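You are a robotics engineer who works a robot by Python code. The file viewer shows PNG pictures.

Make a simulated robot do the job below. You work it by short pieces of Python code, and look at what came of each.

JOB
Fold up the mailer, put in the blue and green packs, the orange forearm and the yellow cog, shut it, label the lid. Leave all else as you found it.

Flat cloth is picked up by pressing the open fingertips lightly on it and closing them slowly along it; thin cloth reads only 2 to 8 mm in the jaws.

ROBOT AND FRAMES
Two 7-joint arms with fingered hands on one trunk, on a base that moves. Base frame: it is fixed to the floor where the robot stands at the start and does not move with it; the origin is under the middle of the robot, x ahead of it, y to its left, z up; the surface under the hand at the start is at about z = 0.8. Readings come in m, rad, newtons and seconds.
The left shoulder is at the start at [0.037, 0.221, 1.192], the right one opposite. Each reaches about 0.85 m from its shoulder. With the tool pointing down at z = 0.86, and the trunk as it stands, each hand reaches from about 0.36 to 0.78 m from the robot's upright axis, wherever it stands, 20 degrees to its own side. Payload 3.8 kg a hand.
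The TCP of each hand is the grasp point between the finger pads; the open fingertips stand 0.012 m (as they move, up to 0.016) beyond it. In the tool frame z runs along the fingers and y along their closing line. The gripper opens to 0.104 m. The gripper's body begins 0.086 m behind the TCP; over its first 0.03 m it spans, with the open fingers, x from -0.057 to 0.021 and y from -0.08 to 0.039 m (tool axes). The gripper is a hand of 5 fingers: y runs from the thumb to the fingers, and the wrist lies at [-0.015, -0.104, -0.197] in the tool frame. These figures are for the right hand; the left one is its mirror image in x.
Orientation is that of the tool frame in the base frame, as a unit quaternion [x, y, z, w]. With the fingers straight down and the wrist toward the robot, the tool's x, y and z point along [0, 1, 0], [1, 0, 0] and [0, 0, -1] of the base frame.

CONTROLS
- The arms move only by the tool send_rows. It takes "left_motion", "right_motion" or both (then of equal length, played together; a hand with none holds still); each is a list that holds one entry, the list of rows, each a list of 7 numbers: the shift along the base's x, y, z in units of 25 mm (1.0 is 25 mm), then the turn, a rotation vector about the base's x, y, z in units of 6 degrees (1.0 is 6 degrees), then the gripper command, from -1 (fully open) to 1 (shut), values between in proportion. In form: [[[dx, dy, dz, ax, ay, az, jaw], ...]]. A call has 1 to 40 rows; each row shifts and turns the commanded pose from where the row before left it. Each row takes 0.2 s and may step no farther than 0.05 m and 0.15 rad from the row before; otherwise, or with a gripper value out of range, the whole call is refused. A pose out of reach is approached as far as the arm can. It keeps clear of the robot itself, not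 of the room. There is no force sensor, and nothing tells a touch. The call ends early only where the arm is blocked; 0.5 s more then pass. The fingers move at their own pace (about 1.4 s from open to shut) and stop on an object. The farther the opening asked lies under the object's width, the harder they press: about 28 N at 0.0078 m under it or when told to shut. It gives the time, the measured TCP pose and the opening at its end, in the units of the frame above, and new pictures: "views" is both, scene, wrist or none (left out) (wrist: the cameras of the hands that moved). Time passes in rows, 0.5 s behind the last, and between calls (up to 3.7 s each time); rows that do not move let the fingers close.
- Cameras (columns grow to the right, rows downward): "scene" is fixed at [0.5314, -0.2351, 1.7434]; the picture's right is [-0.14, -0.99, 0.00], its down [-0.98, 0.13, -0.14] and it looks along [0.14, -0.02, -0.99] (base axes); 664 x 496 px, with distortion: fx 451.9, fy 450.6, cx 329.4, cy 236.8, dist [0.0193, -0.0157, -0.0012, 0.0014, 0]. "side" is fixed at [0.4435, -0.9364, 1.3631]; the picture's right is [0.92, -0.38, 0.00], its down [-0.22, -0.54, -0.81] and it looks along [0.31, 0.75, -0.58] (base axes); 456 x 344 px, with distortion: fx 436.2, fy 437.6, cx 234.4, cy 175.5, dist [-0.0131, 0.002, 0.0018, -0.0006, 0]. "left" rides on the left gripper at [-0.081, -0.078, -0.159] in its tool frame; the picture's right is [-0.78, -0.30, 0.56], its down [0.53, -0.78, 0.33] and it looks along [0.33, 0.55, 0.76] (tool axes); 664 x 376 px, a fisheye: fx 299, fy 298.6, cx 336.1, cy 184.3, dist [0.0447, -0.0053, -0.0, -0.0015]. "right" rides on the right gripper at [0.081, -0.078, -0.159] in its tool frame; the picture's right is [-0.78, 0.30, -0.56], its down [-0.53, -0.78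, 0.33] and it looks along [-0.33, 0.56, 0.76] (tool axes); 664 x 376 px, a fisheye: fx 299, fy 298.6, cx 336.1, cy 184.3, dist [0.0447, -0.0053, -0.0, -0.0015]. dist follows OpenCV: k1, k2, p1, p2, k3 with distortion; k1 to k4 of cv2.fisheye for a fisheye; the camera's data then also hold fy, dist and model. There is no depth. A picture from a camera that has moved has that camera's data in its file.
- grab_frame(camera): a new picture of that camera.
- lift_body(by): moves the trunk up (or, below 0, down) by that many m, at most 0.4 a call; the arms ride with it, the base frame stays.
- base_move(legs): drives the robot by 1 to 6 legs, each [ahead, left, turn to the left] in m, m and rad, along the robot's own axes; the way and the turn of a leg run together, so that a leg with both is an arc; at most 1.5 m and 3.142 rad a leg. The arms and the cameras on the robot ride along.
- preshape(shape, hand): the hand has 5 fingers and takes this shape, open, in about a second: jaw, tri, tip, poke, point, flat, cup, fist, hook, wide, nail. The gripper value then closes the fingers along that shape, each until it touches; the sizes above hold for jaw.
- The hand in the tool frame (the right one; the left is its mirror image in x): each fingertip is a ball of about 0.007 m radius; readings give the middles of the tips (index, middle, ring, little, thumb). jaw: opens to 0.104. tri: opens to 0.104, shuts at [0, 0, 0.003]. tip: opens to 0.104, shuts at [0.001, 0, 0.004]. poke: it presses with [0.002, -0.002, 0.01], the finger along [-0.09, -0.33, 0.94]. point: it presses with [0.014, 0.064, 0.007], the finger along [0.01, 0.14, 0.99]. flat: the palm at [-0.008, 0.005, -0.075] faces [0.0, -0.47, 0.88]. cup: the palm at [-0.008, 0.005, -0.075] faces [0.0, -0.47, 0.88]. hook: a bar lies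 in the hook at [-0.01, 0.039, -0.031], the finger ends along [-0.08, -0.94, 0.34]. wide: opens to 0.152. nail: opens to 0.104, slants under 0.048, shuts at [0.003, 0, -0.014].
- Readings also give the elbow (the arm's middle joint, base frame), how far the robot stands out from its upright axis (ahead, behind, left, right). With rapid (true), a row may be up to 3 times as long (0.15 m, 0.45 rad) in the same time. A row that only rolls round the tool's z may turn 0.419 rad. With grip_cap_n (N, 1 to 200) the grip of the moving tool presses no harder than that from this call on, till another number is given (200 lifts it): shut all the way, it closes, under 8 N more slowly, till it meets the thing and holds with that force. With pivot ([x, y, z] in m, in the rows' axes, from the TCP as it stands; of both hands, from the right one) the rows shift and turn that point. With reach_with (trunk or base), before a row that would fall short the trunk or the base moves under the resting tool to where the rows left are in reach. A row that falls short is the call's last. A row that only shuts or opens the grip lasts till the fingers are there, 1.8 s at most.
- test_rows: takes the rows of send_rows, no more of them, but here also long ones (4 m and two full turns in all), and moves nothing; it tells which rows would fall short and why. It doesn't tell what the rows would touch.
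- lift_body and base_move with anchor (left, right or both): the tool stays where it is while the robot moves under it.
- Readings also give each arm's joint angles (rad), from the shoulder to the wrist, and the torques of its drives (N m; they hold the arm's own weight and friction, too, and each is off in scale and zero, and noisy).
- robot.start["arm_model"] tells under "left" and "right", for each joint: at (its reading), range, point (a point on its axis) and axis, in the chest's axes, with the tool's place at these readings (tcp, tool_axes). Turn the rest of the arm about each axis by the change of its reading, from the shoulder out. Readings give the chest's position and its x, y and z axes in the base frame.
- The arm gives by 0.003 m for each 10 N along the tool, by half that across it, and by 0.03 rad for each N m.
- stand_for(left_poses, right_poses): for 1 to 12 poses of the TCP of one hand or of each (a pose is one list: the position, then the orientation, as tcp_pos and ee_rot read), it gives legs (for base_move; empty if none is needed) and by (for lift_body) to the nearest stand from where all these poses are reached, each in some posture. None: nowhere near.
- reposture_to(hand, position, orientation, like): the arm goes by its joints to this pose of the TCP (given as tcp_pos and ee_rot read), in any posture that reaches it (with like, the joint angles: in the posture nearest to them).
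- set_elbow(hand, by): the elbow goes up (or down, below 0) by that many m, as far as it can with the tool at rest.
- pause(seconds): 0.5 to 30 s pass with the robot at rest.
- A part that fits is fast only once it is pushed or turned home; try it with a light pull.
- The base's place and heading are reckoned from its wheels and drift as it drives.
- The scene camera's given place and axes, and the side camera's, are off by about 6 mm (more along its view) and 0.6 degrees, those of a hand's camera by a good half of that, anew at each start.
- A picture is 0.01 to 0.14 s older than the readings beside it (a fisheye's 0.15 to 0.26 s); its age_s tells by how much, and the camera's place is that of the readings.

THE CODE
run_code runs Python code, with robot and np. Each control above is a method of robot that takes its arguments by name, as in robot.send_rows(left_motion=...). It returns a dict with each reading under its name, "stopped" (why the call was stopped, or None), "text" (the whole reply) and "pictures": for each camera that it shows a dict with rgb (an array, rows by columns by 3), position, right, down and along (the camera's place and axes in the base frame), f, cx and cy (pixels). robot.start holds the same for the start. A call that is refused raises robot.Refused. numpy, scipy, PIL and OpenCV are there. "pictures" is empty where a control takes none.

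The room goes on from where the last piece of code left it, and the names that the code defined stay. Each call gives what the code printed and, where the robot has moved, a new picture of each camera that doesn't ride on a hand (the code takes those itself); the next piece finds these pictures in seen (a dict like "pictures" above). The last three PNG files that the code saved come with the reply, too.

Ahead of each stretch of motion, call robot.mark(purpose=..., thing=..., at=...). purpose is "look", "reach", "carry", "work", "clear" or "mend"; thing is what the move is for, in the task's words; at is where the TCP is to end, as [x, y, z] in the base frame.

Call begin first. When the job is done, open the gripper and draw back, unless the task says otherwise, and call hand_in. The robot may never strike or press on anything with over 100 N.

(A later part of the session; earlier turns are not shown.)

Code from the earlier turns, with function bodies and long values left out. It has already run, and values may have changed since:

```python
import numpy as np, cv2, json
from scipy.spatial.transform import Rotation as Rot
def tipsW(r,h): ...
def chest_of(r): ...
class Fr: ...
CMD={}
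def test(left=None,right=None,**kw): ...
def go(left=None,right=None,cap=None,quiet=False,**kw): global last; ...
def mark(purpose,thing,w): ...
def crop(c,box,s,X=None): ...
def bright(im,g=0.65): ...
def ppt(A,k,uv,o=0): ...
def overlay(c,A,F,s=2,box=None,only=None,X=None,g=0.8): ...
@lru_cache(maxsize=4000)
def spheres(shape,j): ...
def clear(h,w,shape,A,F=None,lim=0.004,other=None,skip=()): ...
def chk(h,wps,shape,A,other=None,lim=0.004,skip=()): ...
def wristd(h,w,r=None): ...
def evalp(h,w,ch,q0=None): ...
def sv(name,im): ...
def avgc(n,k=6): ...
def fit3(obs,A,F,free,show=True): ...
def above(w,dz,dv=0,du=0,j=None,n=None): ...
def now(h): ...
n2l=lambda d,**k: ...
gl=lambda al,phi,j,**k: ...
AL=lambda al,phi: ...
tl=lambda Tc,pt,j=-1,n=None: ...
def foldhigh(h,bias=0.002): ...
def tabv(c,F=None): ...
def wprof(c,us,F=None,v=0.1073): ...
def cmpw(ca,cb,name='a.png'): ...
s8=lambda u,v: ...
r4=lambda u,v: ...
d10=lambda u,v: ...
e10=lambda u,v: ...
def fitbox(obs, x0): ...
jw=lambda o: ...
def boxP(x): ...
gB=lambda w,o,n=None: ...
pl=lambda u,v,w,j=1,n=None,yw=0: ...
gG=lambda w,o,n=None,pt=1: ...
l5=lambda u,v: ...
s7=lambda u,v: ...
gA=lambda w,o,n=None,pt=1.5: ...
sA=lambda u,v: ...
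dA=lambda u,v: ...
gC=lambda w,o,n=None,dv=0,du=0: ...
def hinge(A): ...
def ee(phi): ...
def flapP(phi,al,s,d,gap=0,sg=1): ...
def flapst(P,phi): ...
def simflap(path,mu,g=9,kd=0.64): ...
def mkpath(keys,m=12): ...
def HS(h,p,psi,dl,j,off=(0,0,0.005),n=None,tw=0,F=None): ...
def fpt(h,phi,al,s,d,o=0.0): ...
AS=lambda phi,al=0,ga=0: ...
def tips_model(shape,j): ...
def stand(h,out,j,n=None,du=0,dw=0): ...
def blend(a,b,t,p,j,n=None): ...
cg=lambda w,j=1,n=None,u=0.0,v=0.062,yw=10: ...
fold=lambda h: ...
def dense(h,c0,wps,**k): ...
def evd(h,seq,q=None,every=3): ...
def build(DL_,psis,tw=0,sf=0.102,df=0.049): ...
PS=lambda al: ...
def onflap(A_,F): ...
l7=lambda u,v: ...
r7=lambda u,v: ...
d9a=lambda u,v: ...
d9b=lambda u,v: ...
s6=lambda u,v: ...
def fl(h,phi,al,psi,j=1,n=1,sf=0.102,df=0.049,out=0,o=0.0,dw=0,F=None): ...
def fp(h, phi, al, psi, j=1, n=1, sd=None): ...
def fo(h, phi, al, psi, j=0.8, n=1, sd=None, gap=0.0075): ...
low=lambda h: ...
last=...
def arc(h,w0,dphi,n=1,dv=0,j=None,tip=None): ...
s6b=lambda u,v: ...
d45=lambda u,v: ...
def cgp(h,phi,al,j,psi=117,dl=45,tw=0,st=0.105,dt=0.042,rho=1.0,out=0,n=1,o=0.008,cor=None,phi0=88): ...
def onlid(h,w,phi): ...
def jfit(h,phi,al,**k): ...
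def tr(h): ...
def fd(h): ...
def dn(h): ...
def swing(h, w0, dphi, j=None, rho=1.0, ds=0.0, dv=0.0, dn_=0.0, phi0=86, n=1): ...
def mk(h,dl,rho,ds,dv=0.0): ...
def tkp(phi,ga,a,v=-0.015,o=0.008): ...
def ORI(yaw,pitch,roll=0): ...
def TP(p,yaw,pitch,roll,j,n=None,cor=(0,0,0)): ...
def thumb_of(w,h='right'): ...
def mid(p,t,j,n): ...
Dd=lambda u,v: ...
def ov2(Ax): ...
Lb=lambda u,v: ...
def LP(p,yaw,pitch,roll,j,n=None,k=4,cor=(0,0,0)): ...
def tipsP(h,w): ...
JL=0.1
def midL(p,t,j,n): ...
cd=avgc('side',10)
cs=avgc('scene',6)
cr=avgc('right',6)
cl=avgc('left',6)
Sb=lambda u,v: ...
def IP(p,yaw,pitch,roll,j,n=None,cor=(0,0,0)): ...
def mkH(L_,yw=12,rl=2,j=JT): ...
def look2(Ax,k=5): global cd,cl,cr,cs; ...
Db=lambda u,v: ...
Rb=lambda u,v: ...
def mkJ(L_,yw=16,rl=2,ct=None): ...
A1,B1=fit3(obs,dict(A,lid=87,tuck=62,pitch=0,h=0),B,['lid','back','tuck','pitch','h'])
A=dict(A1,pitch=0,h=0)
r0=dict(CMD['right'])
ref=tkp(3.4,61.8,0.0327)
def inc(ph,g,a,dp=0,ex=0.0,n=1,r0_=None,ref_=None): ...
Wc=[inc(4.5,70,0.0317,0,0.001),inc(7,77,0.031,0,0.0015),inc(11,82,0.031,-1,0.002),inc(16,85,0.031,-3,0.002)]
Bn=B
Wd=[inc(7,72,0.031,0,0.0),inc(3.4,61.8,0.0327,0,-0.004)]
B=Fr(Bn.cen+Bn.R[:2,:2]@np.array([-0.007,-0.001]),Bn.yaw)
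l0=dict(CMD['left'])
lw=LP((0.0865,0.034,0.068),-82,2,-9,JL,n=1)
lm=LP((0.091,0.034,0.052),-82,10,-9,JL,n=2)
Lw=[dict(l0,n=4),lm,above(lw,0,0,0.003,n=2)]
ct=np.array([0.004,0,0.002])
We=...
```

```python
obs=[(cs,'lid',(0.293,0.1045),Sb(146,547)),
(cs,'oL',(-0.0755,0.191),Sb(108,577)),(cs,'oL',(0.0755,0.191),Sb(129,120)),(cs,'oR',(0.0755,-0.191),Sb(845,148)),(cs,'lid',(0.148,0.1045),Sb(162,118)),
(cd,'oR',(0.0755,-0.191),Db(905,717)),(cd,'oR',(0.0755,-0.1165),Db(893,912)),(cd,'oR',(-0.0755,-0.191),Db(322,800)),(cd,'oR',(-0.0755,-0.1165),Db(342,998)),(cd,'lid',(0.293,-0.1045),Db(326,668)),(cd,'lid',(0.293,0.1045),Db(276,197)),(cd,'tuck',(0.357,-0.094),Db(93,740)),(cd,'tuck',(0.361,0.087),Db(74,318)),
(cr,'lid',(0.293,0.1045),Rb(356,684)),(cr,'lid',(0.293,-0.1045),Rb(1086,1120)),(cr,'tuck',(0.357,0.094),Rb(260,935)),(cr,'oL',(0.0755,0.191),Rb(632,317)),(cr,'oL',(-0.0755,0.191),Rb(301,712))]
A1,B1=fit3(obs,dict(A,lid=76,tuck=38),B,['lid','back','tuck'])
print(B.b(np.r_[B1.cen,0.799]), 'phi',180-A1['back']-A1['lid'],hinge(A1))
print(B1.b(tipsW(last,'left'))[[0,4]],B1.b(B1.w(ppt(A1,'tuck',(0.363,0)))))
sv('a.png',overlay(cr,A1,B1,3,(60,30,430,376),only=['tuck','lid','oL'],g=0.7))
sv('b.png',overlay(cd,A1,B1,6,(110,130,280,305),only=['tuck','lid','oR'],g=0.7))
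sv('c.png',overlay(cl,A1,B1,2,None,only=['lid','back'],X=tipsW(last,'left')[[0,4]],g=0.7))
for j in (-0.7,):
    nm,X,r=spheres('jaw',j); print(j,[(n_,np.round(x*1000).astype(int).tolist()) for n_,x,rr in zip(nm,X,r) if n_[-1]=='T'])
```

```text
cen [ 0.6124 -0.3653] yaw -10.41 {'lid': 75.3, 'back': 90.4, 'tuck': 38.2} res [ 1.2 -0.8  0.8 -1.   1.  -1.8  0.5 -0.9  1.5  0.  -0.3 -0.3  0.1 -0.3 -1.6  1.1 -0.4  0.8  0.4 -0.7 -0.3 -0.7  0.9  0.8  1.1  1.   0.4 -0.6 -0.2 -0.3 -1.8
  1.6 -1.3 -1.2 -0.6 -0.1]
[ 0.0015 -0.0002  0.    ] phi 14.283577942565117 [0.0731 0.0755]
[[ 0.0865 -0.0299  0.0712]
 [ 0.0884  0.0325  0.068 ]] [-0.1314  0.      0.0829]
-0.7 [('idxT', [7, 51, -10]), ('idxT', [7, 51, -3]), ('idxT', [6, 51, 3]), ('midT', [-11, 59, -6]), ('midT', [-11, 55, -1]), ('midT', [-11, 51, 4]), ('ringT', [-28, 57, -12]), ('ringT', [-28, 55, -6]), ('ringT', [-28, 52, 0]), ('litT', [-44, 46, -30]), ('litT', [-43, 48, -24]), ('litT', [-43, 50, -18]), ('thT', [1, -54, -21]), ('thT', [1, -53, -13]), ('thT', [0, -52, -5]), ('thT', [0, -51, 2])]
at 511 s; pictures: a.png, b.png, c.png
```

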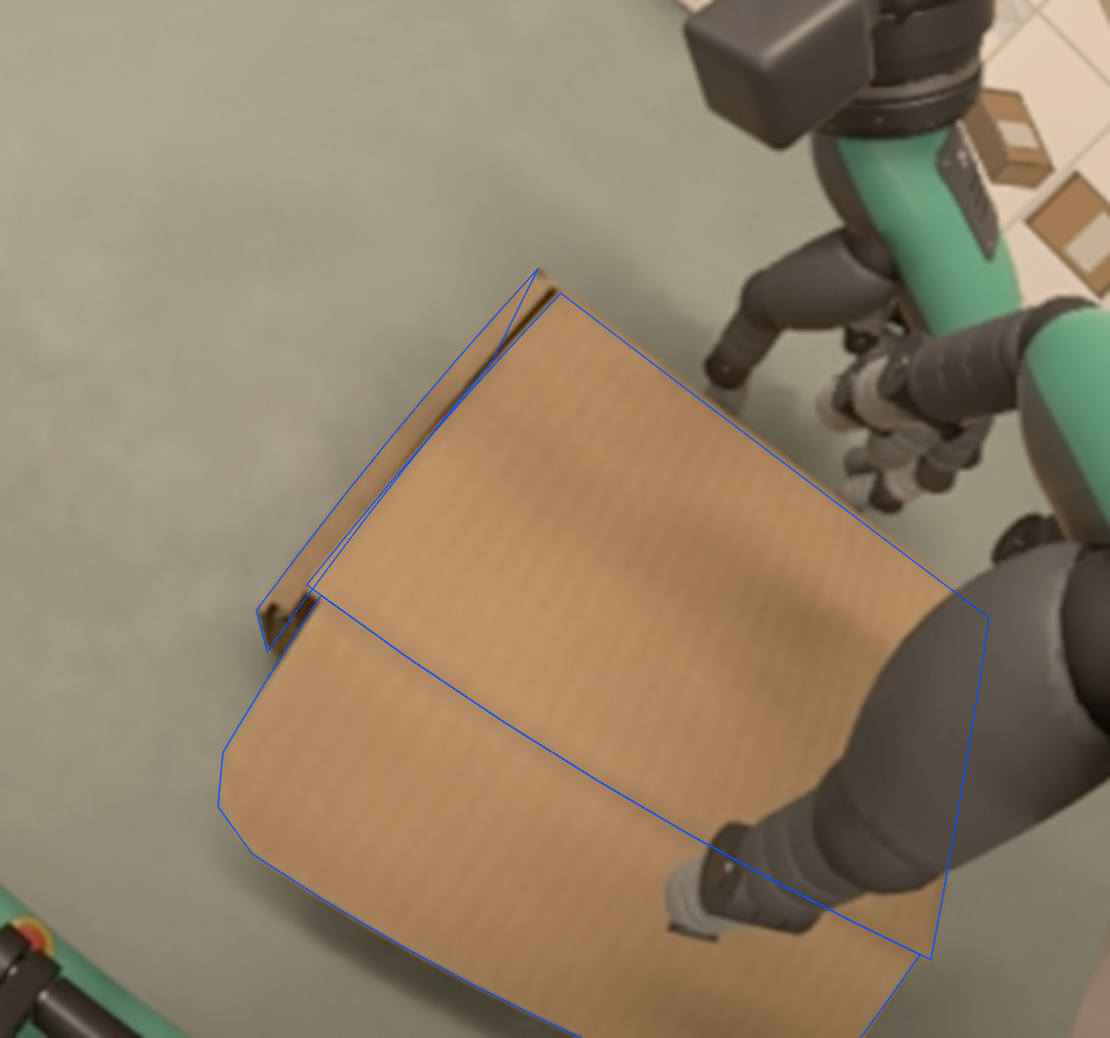

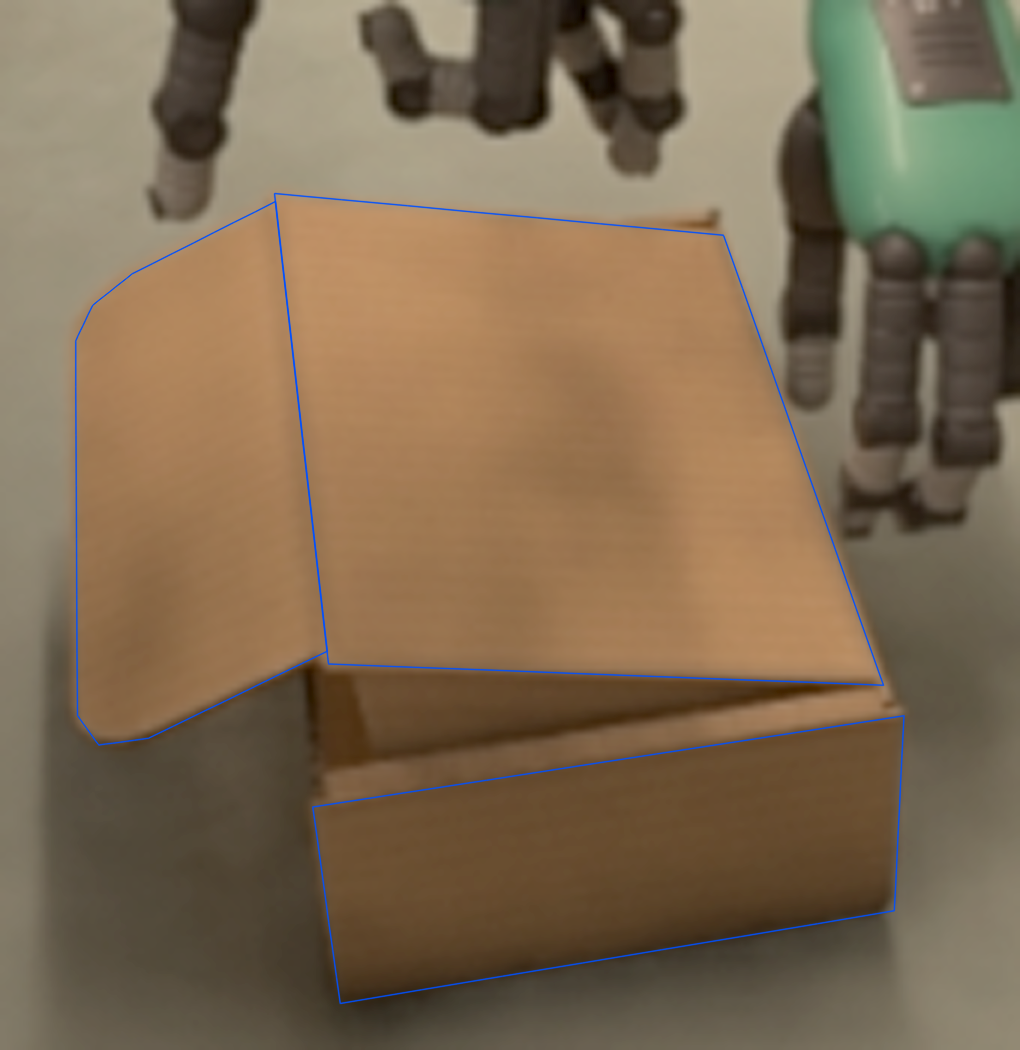

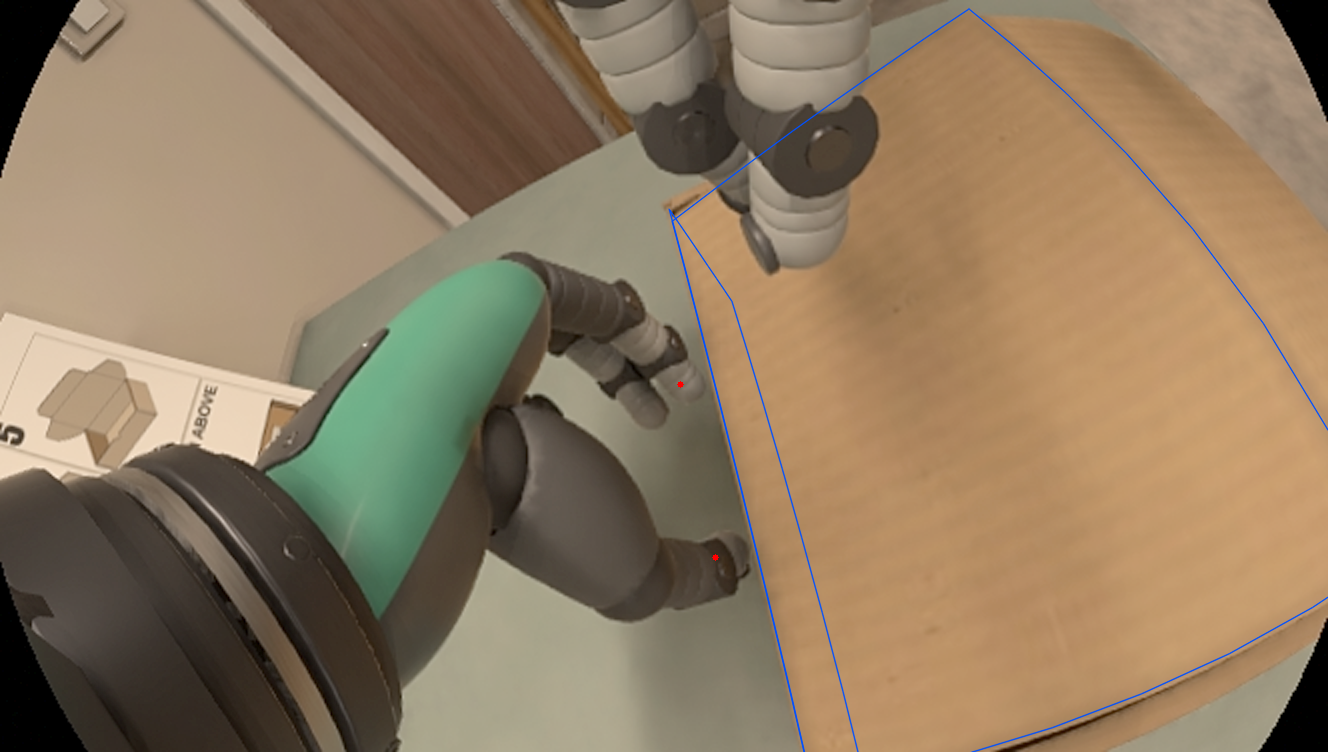

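```python
B=B1; A=dict(A1,back=90); HG=hinge(A); print(HG)
JE=-0.7
def TJ(p,yaw,pitch,roll,j=JE,n=None,cor=(0,0,0)):
    Rm=ORI(yaw,pitch,roll); th=tips_model('jaw',j)[4]
    return dict(p=B.w(np.array(p)+cor)-Rm@th,R=Rm,j=j,n=n,off=th)
def tipsJ(w): return B.b(tips_model('jaw',w['j'])@w['R'].T+w['p'])
def solve_fg(u,w_):
    dx,dy=HG[0]-u,w_-HG[1]; r=np.hypot(dx,dy); g=np.degrees(np.arccos((r*r-0.145**2-0.07**2)/(2*0.145*0.07)))
    return np.degrees(np.arctan2(dy,dx)+np.arctan2(0.07*np.sin(np.radians(g)),0.145+0.07*np.cos(np.radians(g)))),g
def lidgap(w,ph):
    e1,e2=ee(ph); q=tipsJ(w)[:3][:,[0,2]]-HG; return np.c_[q@e1,-(q@e2)-0.0085].round(3).tolist()
lw=LP((0.0835,0.031,0.064),-83,3,2,JL,n=1); print(tipsP('left',lw)[[0,4]],clear('left',lw,'tri',AS(34,88,100),lim=0.004),wristd('left',lw))
ch=chest_of(last)
for yw,rl in ((0,0),(-10,0),(-10,-8),(-18,-5)):
    print('yaw',yw,'roll',rl); q=None
    for (u,w_),pt in (((-0.1314,0.0829),26),((-0.115,0.085),28),((-0.095,0.088),28),((-0.071,0.091),25)):
        ph,g=solve_fg(u,w_); w=TJ((u-0.008,0.0,w_-0.003),yw,pt,rl); e=evalp('right',w,ch,q); q=e[3]
        print(f'  {ph:.0f} {g:.0f} e{e[0]*1000:.0f} m{e[1]:.2f} j{e[2]} wd{wristd("right",w):.3f}',lidgap(w,ph),clear('right',w,'jaw',AS(ph,88,g),other=(lw,'tri')))
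```

```text
[0.0737 0.0756]
[[ 0.0826 -0.0312  0.0649]
 [ 0.0835  0.031   0.064 ]] ['back:thT -2', 'lid:thT -2'] 0.5439071777541689
yaw 0 roll 0
  14 37 e3 m0.03 j3 wd0.256 [[0.129, 0.009], [0.128, 0.009], [0.13, 0.013]] ['tuck:thT -1']
  22 61 e0 m0.05 j3 wd0.265 [[0.118, 0.002], [0.117, 0.002], [0.12, 0.005]] ['lid:midT 2', 'tuck:thT -1']
  28 82 e0 m0.09 j3 wd0.277 [[0.103, 0.0], [0.102, 0.0], [0.104, 0.003]] ['lid:midT 0', 'tuck:thT -1']
  34 104 e0 m0.16 j3 wd0.295 [[0.08, 0.003], [0.079, 0.003], [0.082, 0.006]] ['lid:midT 4', 'tuck:thT -1']
yaw -10 roll 0
  14 37 e0 m0.06 j3 wd0.267 [[0.129, 0.009], [0.131, 0.008], [0.136, 0.011]] ['tuck:thT -1']
  22 61 e0 m0.09 j3 wd0.276 [[0.119, 0.002], [0.12, 0.0], [0.126, 0.003]] ['lid:midT 1', 'tuck:thT -1']
  28 82 e0 m0.13 j3 wd0.287 [[0.103, 0.0], [0.105, -0.001], [0.11, 0.0]] ['lid:midT -1', 'tuck:thT -1']
  34 104 e0 m0.19 j3 wd0.304 [[0.08, 0.003], [0.082, 0.002], [0.087, 0.003]] ['lid:midT 2', 'tuck:thT -1']
yaw -10 roll -8
  14 37 e0 m0.12 j3 wd0.285 [[0.129, 0.008], [0.132, 0.009], [0.138, 0.014]] ['tuck:thT -1']
  22 61 e0 m0.16 j3 wd0.294 [[0.118, 0.001], [0.122, 0.001], [0.128, 0.005]] ['lid:idxT 1', 'tuck:thT -1']
  28 82 e0 m0.20 j3 wd0.305 [[0.102, -0.0], [0.106, -0.001], [0.113, 0.002]] ['lid:midT -0', 'tuck:thT -1']
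  34 104 e0 m0.26 j3 wd0.321 [[0.08, 0.003], [0.083, 0.002], [0.09, 0.005]] ['lid:midT 3', 'tuck:thT -1']
yaw -18 roll -5
  14 37 e0 m0.15 j3 wd0.291 [[0.131, 0.008], [0.136, 0.008], [0.144, 0.011]] ['tuck:thT -1']
  22 61 e0 m0.18 j3 wd0.300 [[0.12, 0.0], [0.125, -0.001], [0.134, 0.002]] ['lid:midT -0', 'tuck:thT -1']
  28 82 e0 m0.22 j3 wd0.311 [[0.104, -0.001], [0.109, -0.003], [0.118, -0.002]] ['lid:midT -3', 'tuck:thT -1']
  34 104 e0 m0.28 j3 wd0.327 [[0.082, 0.002], [0.087, -0.001], [0.095, 0.0]] ['lid:midT -0', 'tuck:thT -1']
at 511 s; pictures: none, as the robot has not moved
```

```python
YW,RL=-8,-6; CT=np.array([0.003,0,0.002])
wS=TJ((-0.1314-0.013,0.0,0.0829-0.003),YW,27,RL,n=1,cor=CT)
mark('reach','edge of the front tuck',wS)
last=robot.preshape(shape='jaw',hand='right'); CMD['right']['j']=-1
Rw=[TJ((-0.115,0.002,0.158),0,8,-1,-0.9,n=2,cor=CT),TJ((-0.143,0.0,0.118),-6,20,-4,-0.8,n=2,cor=CT),TJ((-0.147,0.0,0.094),YW,26,RL,n=1,cor=CT),wS]
chk('right',Rw,'jaw',AS(14.3,88,38.2),other=(lw,'tri'),lim=0.004)
l0=dict(CMD['left']); lw=LP((0.0845,0.031,0.064),-83,3,2,JL,n=2,cor=(0.001,0,0.0005))
Lw=[above(LP((0.089,0.031,0.064),-83,3,1,JL),0,n=4),lw]
go(Lw,Rw,cap=30)
def look3(Ax,k=5,F=None):
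    global cr,cd,cs,cl
    F=F or B
    cr=avgc('right',k); cd=avgc('side',k); cs=avgc('scene',k); cl=avgc('left',k); T=tipsW(last,'right'); o=['tuck','lid','oR','oL','front']
    sv('a.png',overlay(cr,Ax,F,3.5,(60,30,430,376),only=o,X=T[[4]],g=0.7))
    sv('b.png',overlay(cd,Ax,F,6,(110,130,280,305),only=['tuck','lid','oR','front'],X=T[[4]],g=0.7))
    sv('c.png',overlay(cs,Ax,F,6,(310,190,480,320),only=['tuck','lid','oL','oR']))
look3(AS(14.3,88,38.2))
```

```text
5 ['tuck:thT 1']
t 513.3 6 rows
left tri tcp [ 0.0881 -0.0005  0.0697] ypr [-83.2   3.    2. ] err mm [-1.1 -0.3  0.1] deg [-0.  -0.1 -0.3] w 0.0471
   idx [ 0.0828 -0.0323  0.0677] mid [ 0.1003 -0.0293  0.0676] thumb [0.0851 0.0302 0.0655] | tool idx [-0.0091, 0.0308, 0.0033] th [0.0005, -0.031, 0.0026]
   q [1.798, 0.206, -2.231, 1.203, -0.494, 0.51, 2.077] tau [16.96, 1.12, 6.19, -4.07, 0.27, -0.46, 0.06] elbow [-0.11  0.33  0.42]
right jaw tcp [-0.0997 -0.0067  0.1037] ypr [-10.5  27.3  -5.1] err mm [-2.7 -0.7 -3.4] deg [ 0.2 -0.2  0.2] w 0.0866
   idx [-0.0524 -0.0072  0.1226] mid [-0.0551 -0.0238  0.1245] thumb [-0.1432 -0.0008  0.0781] | tool idx [0.0065, 0.0503, 0.004] th [0.0001, -0.0508, 0.0027]
   q [0.77, 0.686, -1.515, 2.423, -0.428, -1.848, 1.431] tau [7.23, 1.67, 4.16, 3.8, -1.13, 0.19, -0.06] elbow [-0.3  -0.31  0.21]
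at 513 s; pictures: scene, side, a.png, b.png, c.png
```

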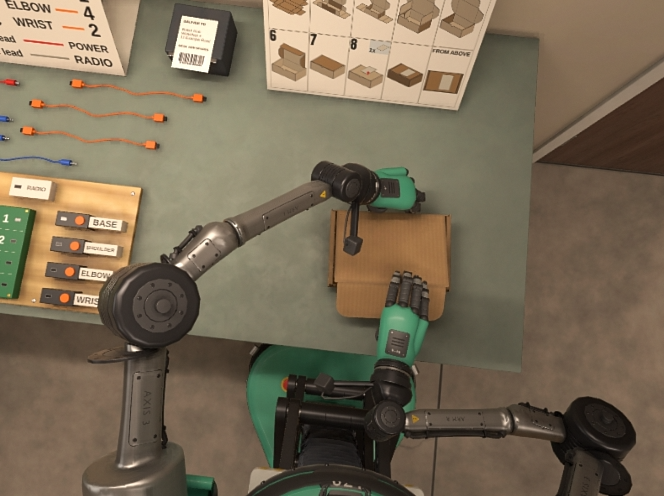

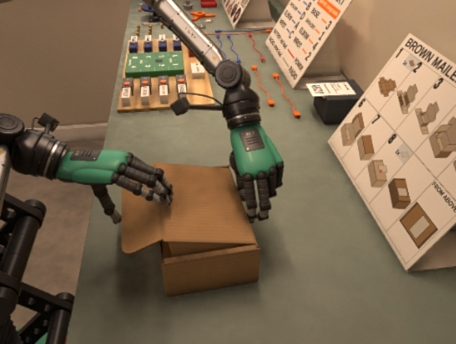

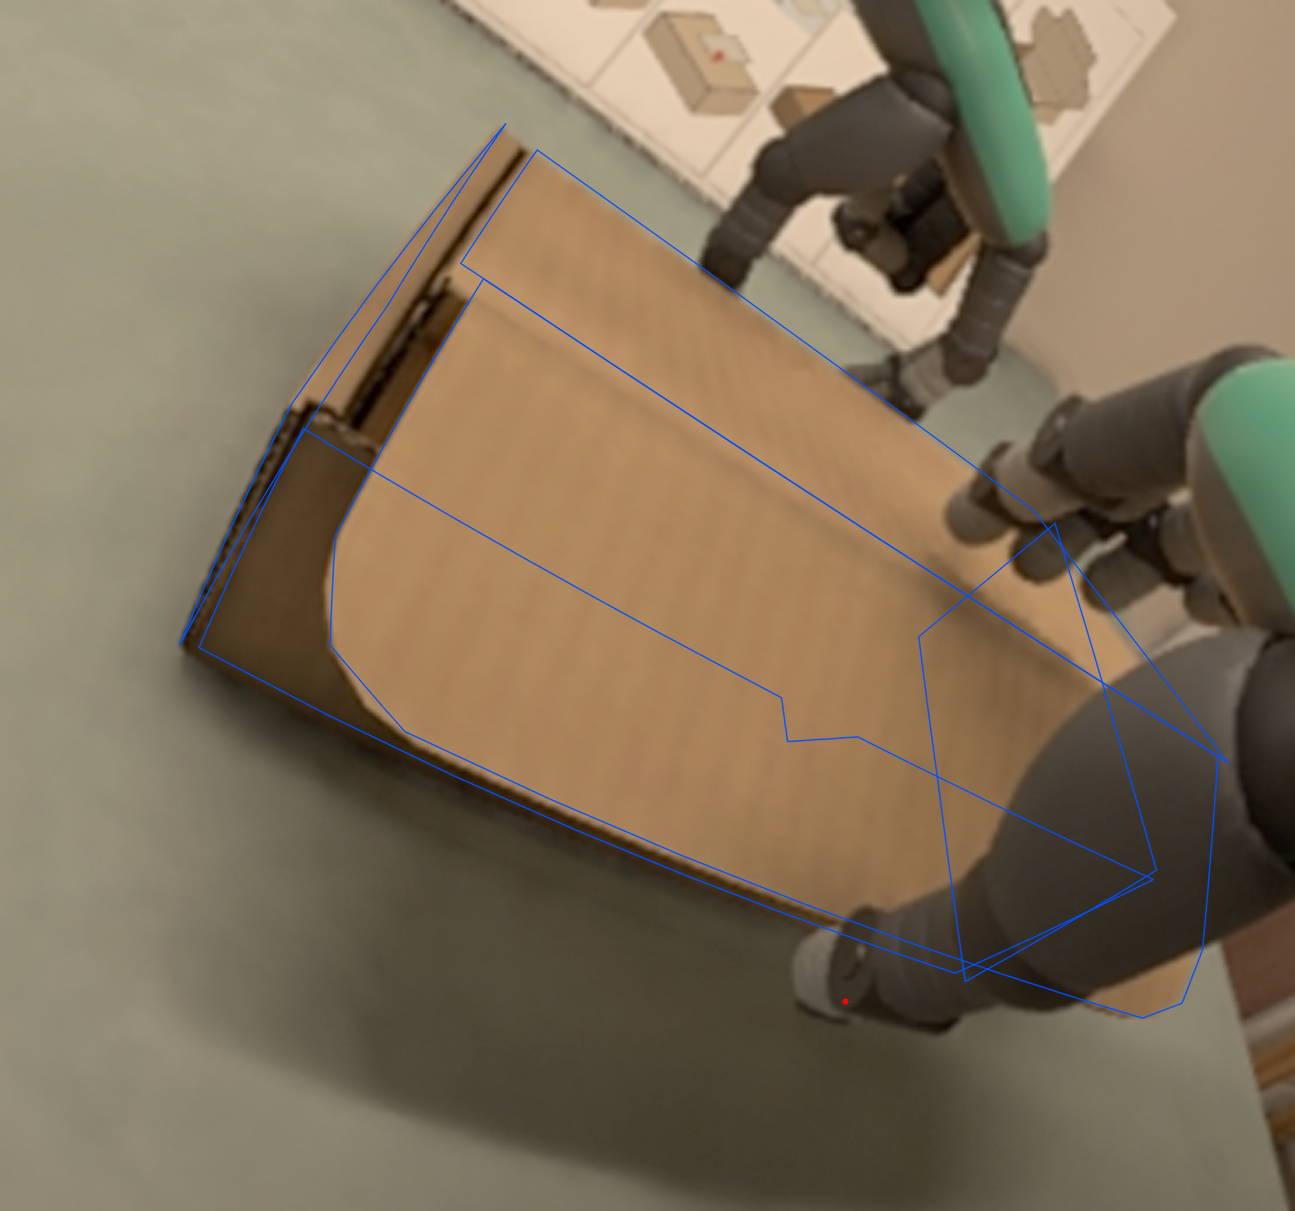

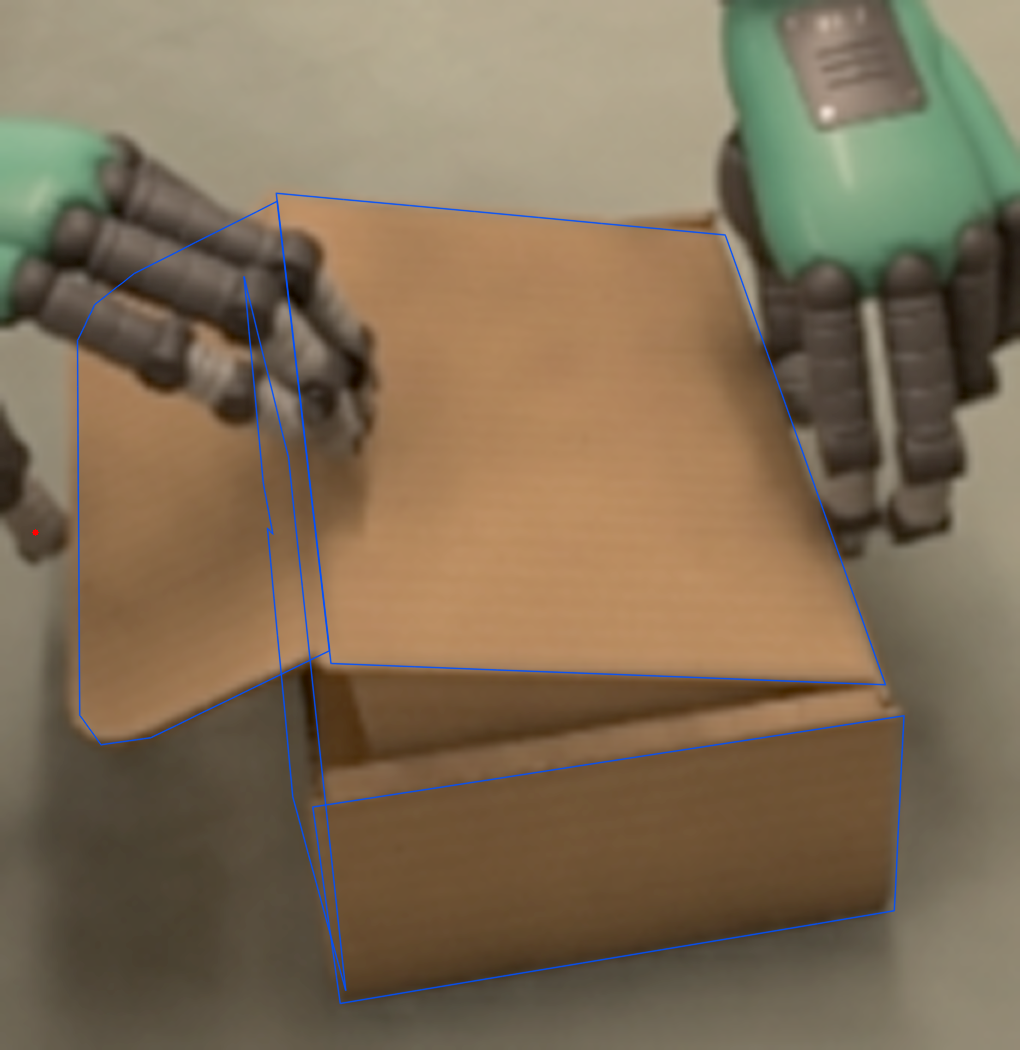

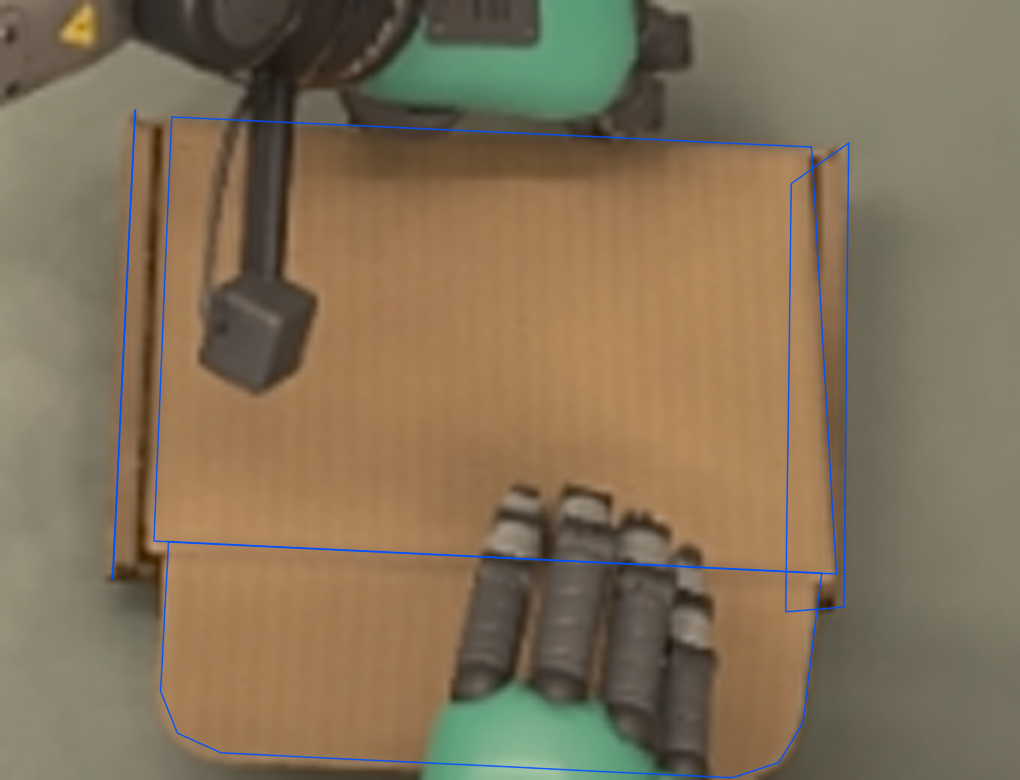

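```python
Rw=[TJ((-0.1385,0,0.080),YW,27,RL,n=1,cor=(0.002,0,0.003)),TJ((-0.129,0,0.081),YW,30,RL,n=1,cor=(0.005,0,0.004)),TJ((-0.117,0,0.083),YW,32,RL,n=1,cor=(0.007,0,0.0045)),TJ((-0.1025,0,0.086),YW,32,RL,n=2,cor=(0.008,0,0.005))]
l0=dict(CMD['left']); Lw=[above(l0,0,0,-0.004,n=5)]
mark('work','front tuck of the mailer lid',Rw[-1])
go(Lw,Rw,cap=30)
look3(AS(28.5,88,82))
```

```text
t 514.8 5 rows
left tri tcp [ 0.0862 -0.0006  0.0699] ypr [-83.1   3.3   1.9] err mm [ 1.  -0.5  0.3] deg [-0.3  0.  -0.2] w 0.0463
   idx [ 0.0815 -0.0325  0.0667] mid [ 0.0984 -0.0295  0.0679] thumb [0.0844 0.0297 0.0652] | tool idx [-0.0086, 0.0308, 0.0047] th [0.0017, -0.0306, 0.003]
   q [1.803, 0.209, -2.234, 1.215, -0.494, 0.499, 2.082] tau [15.86, 1.09, 5.88, -1.89, 0.35, 0.47, 0.17] elbow [-0.12  0.33  0.41]
right jaw tcp [-0.0561 -0.0052  0.1189] ypr [-11.   31.9  -4.9] err mm [-3.7  0.5 -1.1] deg [0.2 0.2 0.2] w 0.0865
   idx [-0.01   -0.0059  0.1416] mid [-0.0134 -0.0221  0.1434] thumb [-0.1009  0.001   0.089 ] | tool idx [0.0062, 0.0509, 0.0042] th [0.0001, -0.0541, 0.0016]
   q [0.829, 0.67, -1.482, 2.34, -0.424, -1.775, 1.431] tau [9.46, 2.11, 5.32, 2.85, -1.9, 0.26, 0.04] elbow [-0.28 -0.3   0.21]
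at 515 s; pictures: scene, side, a.png, b.png, c.png
```

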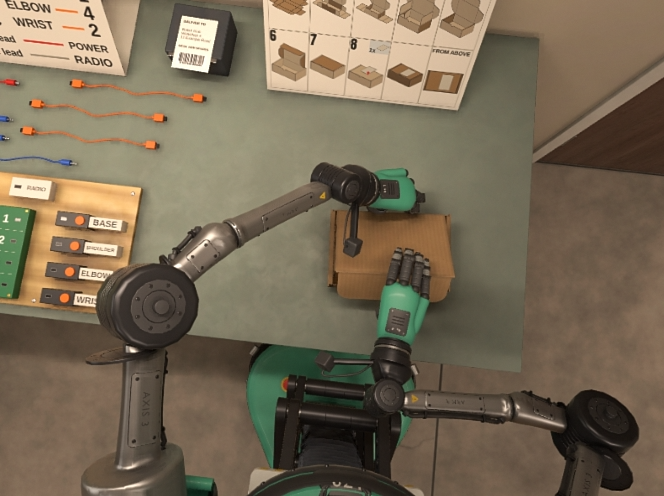

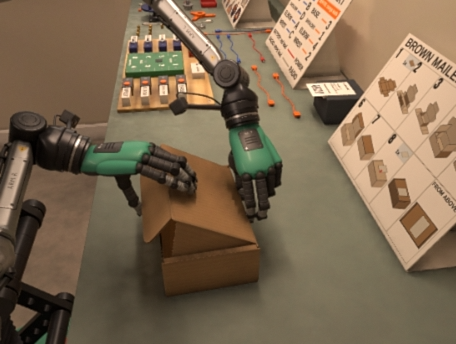

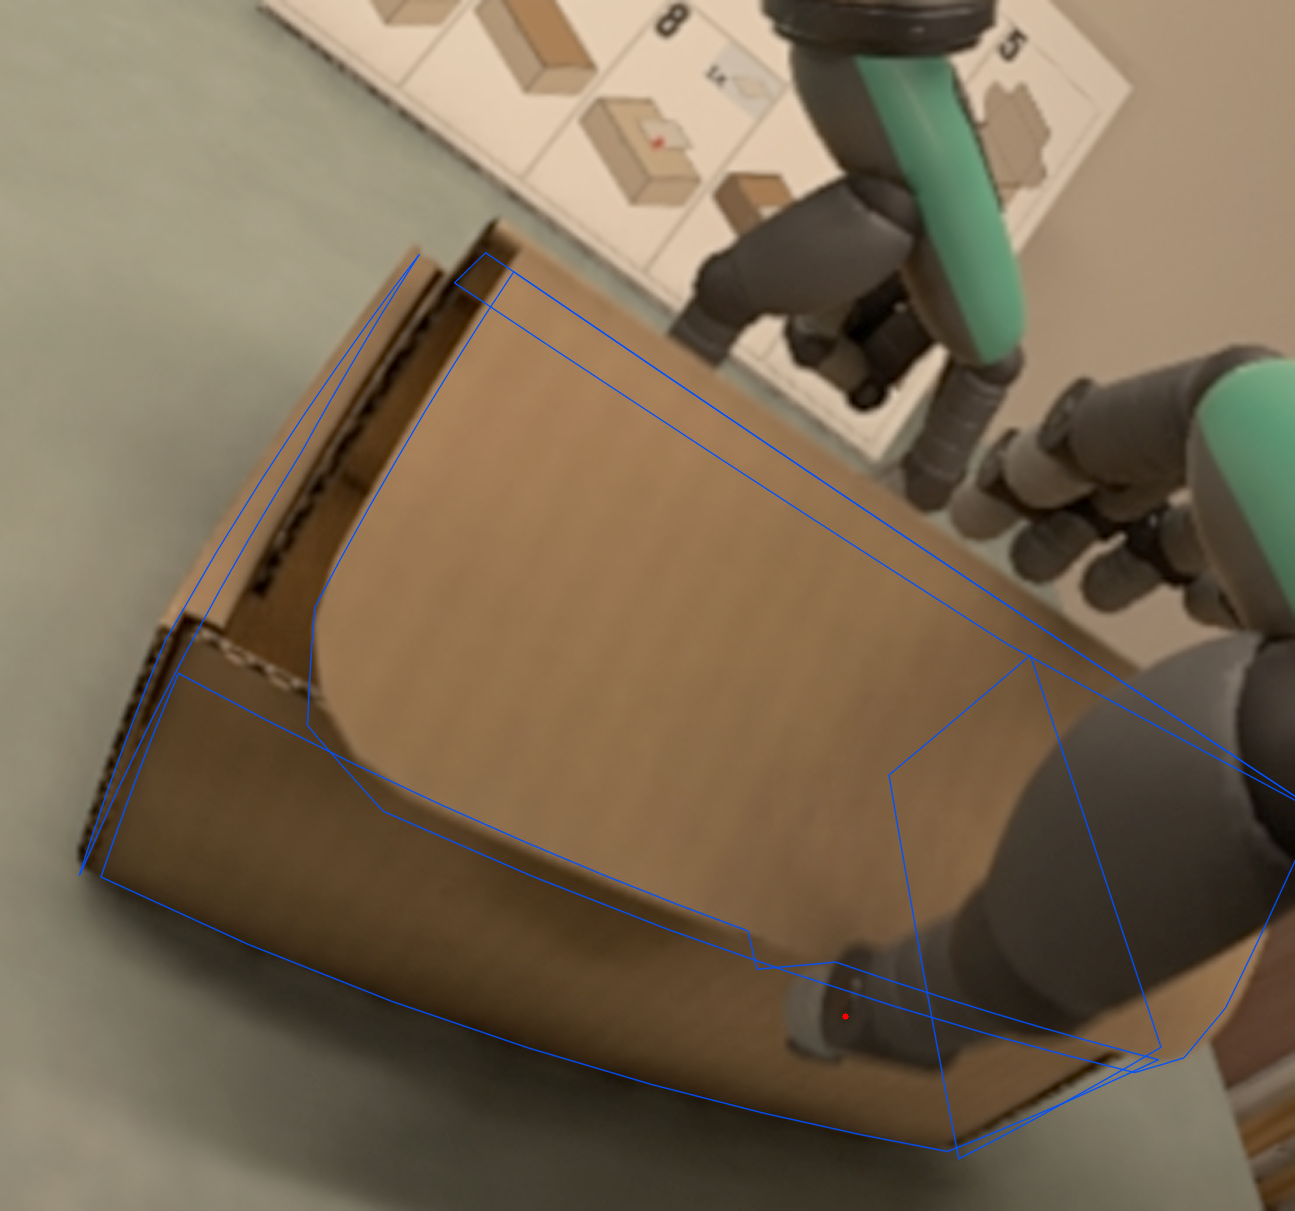

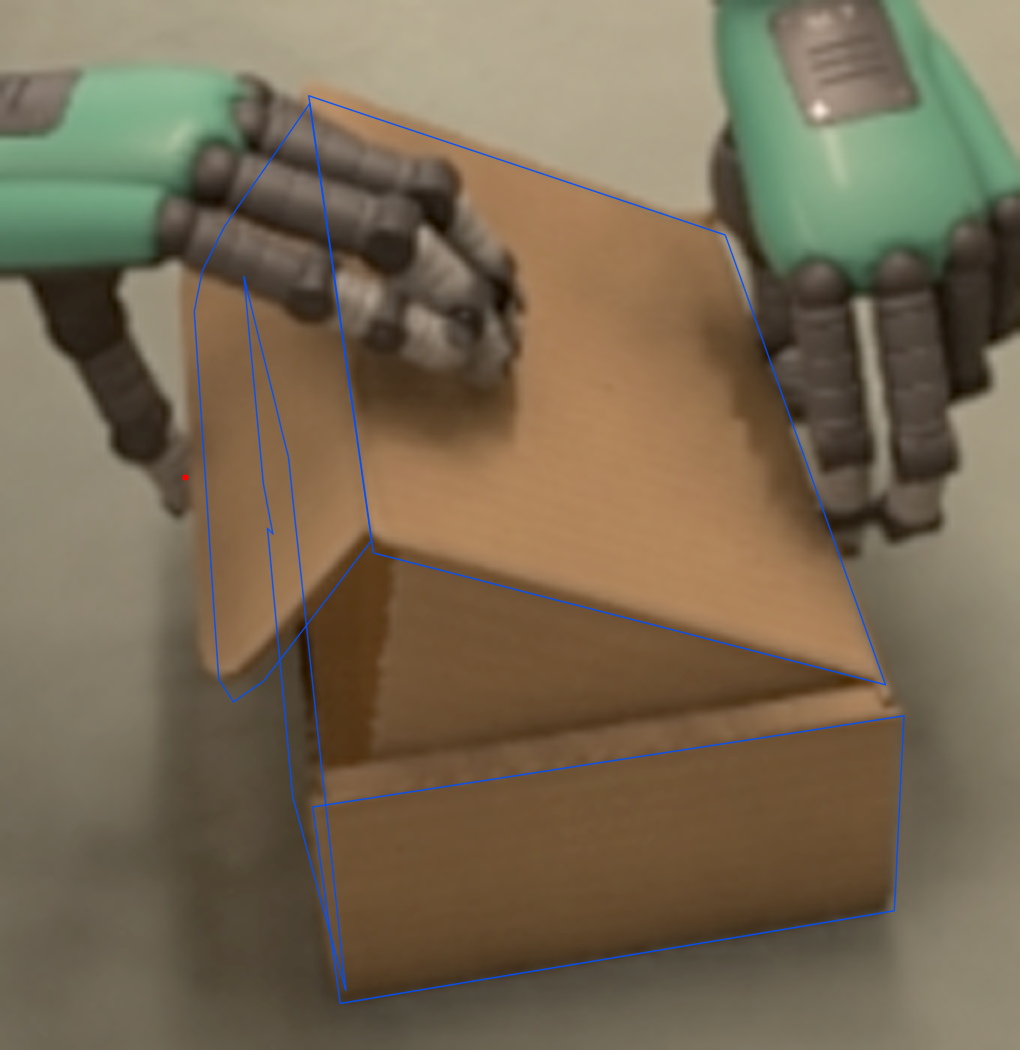

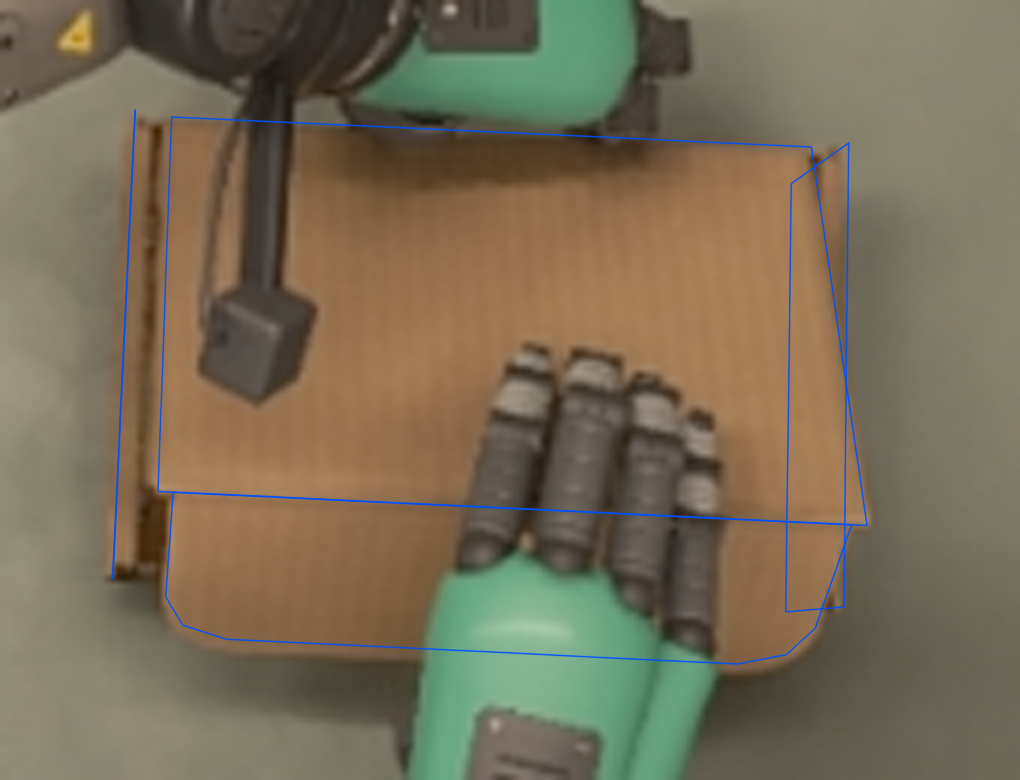

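```python
obs=[(cs,'lid',(0.293,0.1045),Sb(150,488)),(cs,'lid',(0.293,-0.1045),Sb(866,522)),
(cs,'oL',(-0.0755,0.191),Sb(108,579)),(cs,'oL',(0.0755,0.191),Sb(130,122)),(cs,'oR',(0.0755,-0.191),Sb(845,150)),(cs,'lid',(0.148,0.1045),Sb(163,123)),(cs,'tuck',(0.363,0.06),Sb(290,650)),
(cd,'oR',(0.0755,-0.191),Db(903,718)),(cd,'oR',(0.0755,-0.1165),Db(892,912)),(cd,'oR',(-0.0755,-0.191),Db(320,802)),(cd,'oR',(-0.0755,-0.1165),Db(341,998)),(cd,'lid',(0.293,-0.1045),Db(376,543)),(cd,'lid',(0.293,0.1045),Db(310,86)),(cd,'tuck',(0.359,-0.091),Db(221,676)),
(cr,'lid',(0.293,0.1045),Rb(497,224)),(cr,'oL',(0.0755,0.191),Rb(415,248)),(cr,'oL',(-0.0755,0.191),Rb(163,622)),(cr,'oL',(-0.0755,0.1165),Rb(82,862)),(cr,'front',(-0.149,0.1125),Rb(203,634)),(cr,'front',(-0.0737,0.1125),Rb(104,866))]
A1,B1=fit3(obs,dict(A,lid=60,tuck=81,front=89),B,['lid','back','tuck','front'])
print(B.b(np.r_[B1.cen,0.799]), 'phi',180-A1['back']-A1['lid'],hinge(A1))
print('thumb',B1.b(tipsW(last,'right'))[4],'edge',ppt(A1,'tuck',(0.363,0)),'wall top',ppt(A1,'front',(-0.149,0.05)))
sv('a.png',overlay(cr,A1,B1,4,(70,80,370,376),only=['tuck','lid','oL','front'],g=0.6))
sv('b.png',np.hstack([bright(crop(cr,(90,170,190,290),8),0.5),bright(crop(cd,(135,200,195,272),13.34),0.6)[:960]]))
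```

```text
cen [ 0.614 -0.365] yaw -10.56 {'lid': 57.6, 'back': 92.2, 'tuck': 80.8, 'front': 90.3} res [ 0.9 -0.3  0.3  0.1  0.4 -2.3  0.7 -3.1  0.4 -1.9  1.1 -0.6 -0.3 -0.4  0.8 -0.7  1.  -0.6 -0.5  0.3  0.5  0.3 -0.4 -0.8  0.1 -0.5 -0.7  0.8  0.2  0.2  1.3
  0.8  0.6  2.1 -0.9  1.  -2.3 -1.2 -1.1  0.4]
[0.0015 0.0006 0.    ] phi 30.19598411019576 [0.0709 0.0755]
thumb [-0.1024  0.0001  0.089 ] edge [-0.0989  0.      0.0943] wall top [-0.0733  0.05    0.0765]
at 515 s; pictures: a.png, b.png
```

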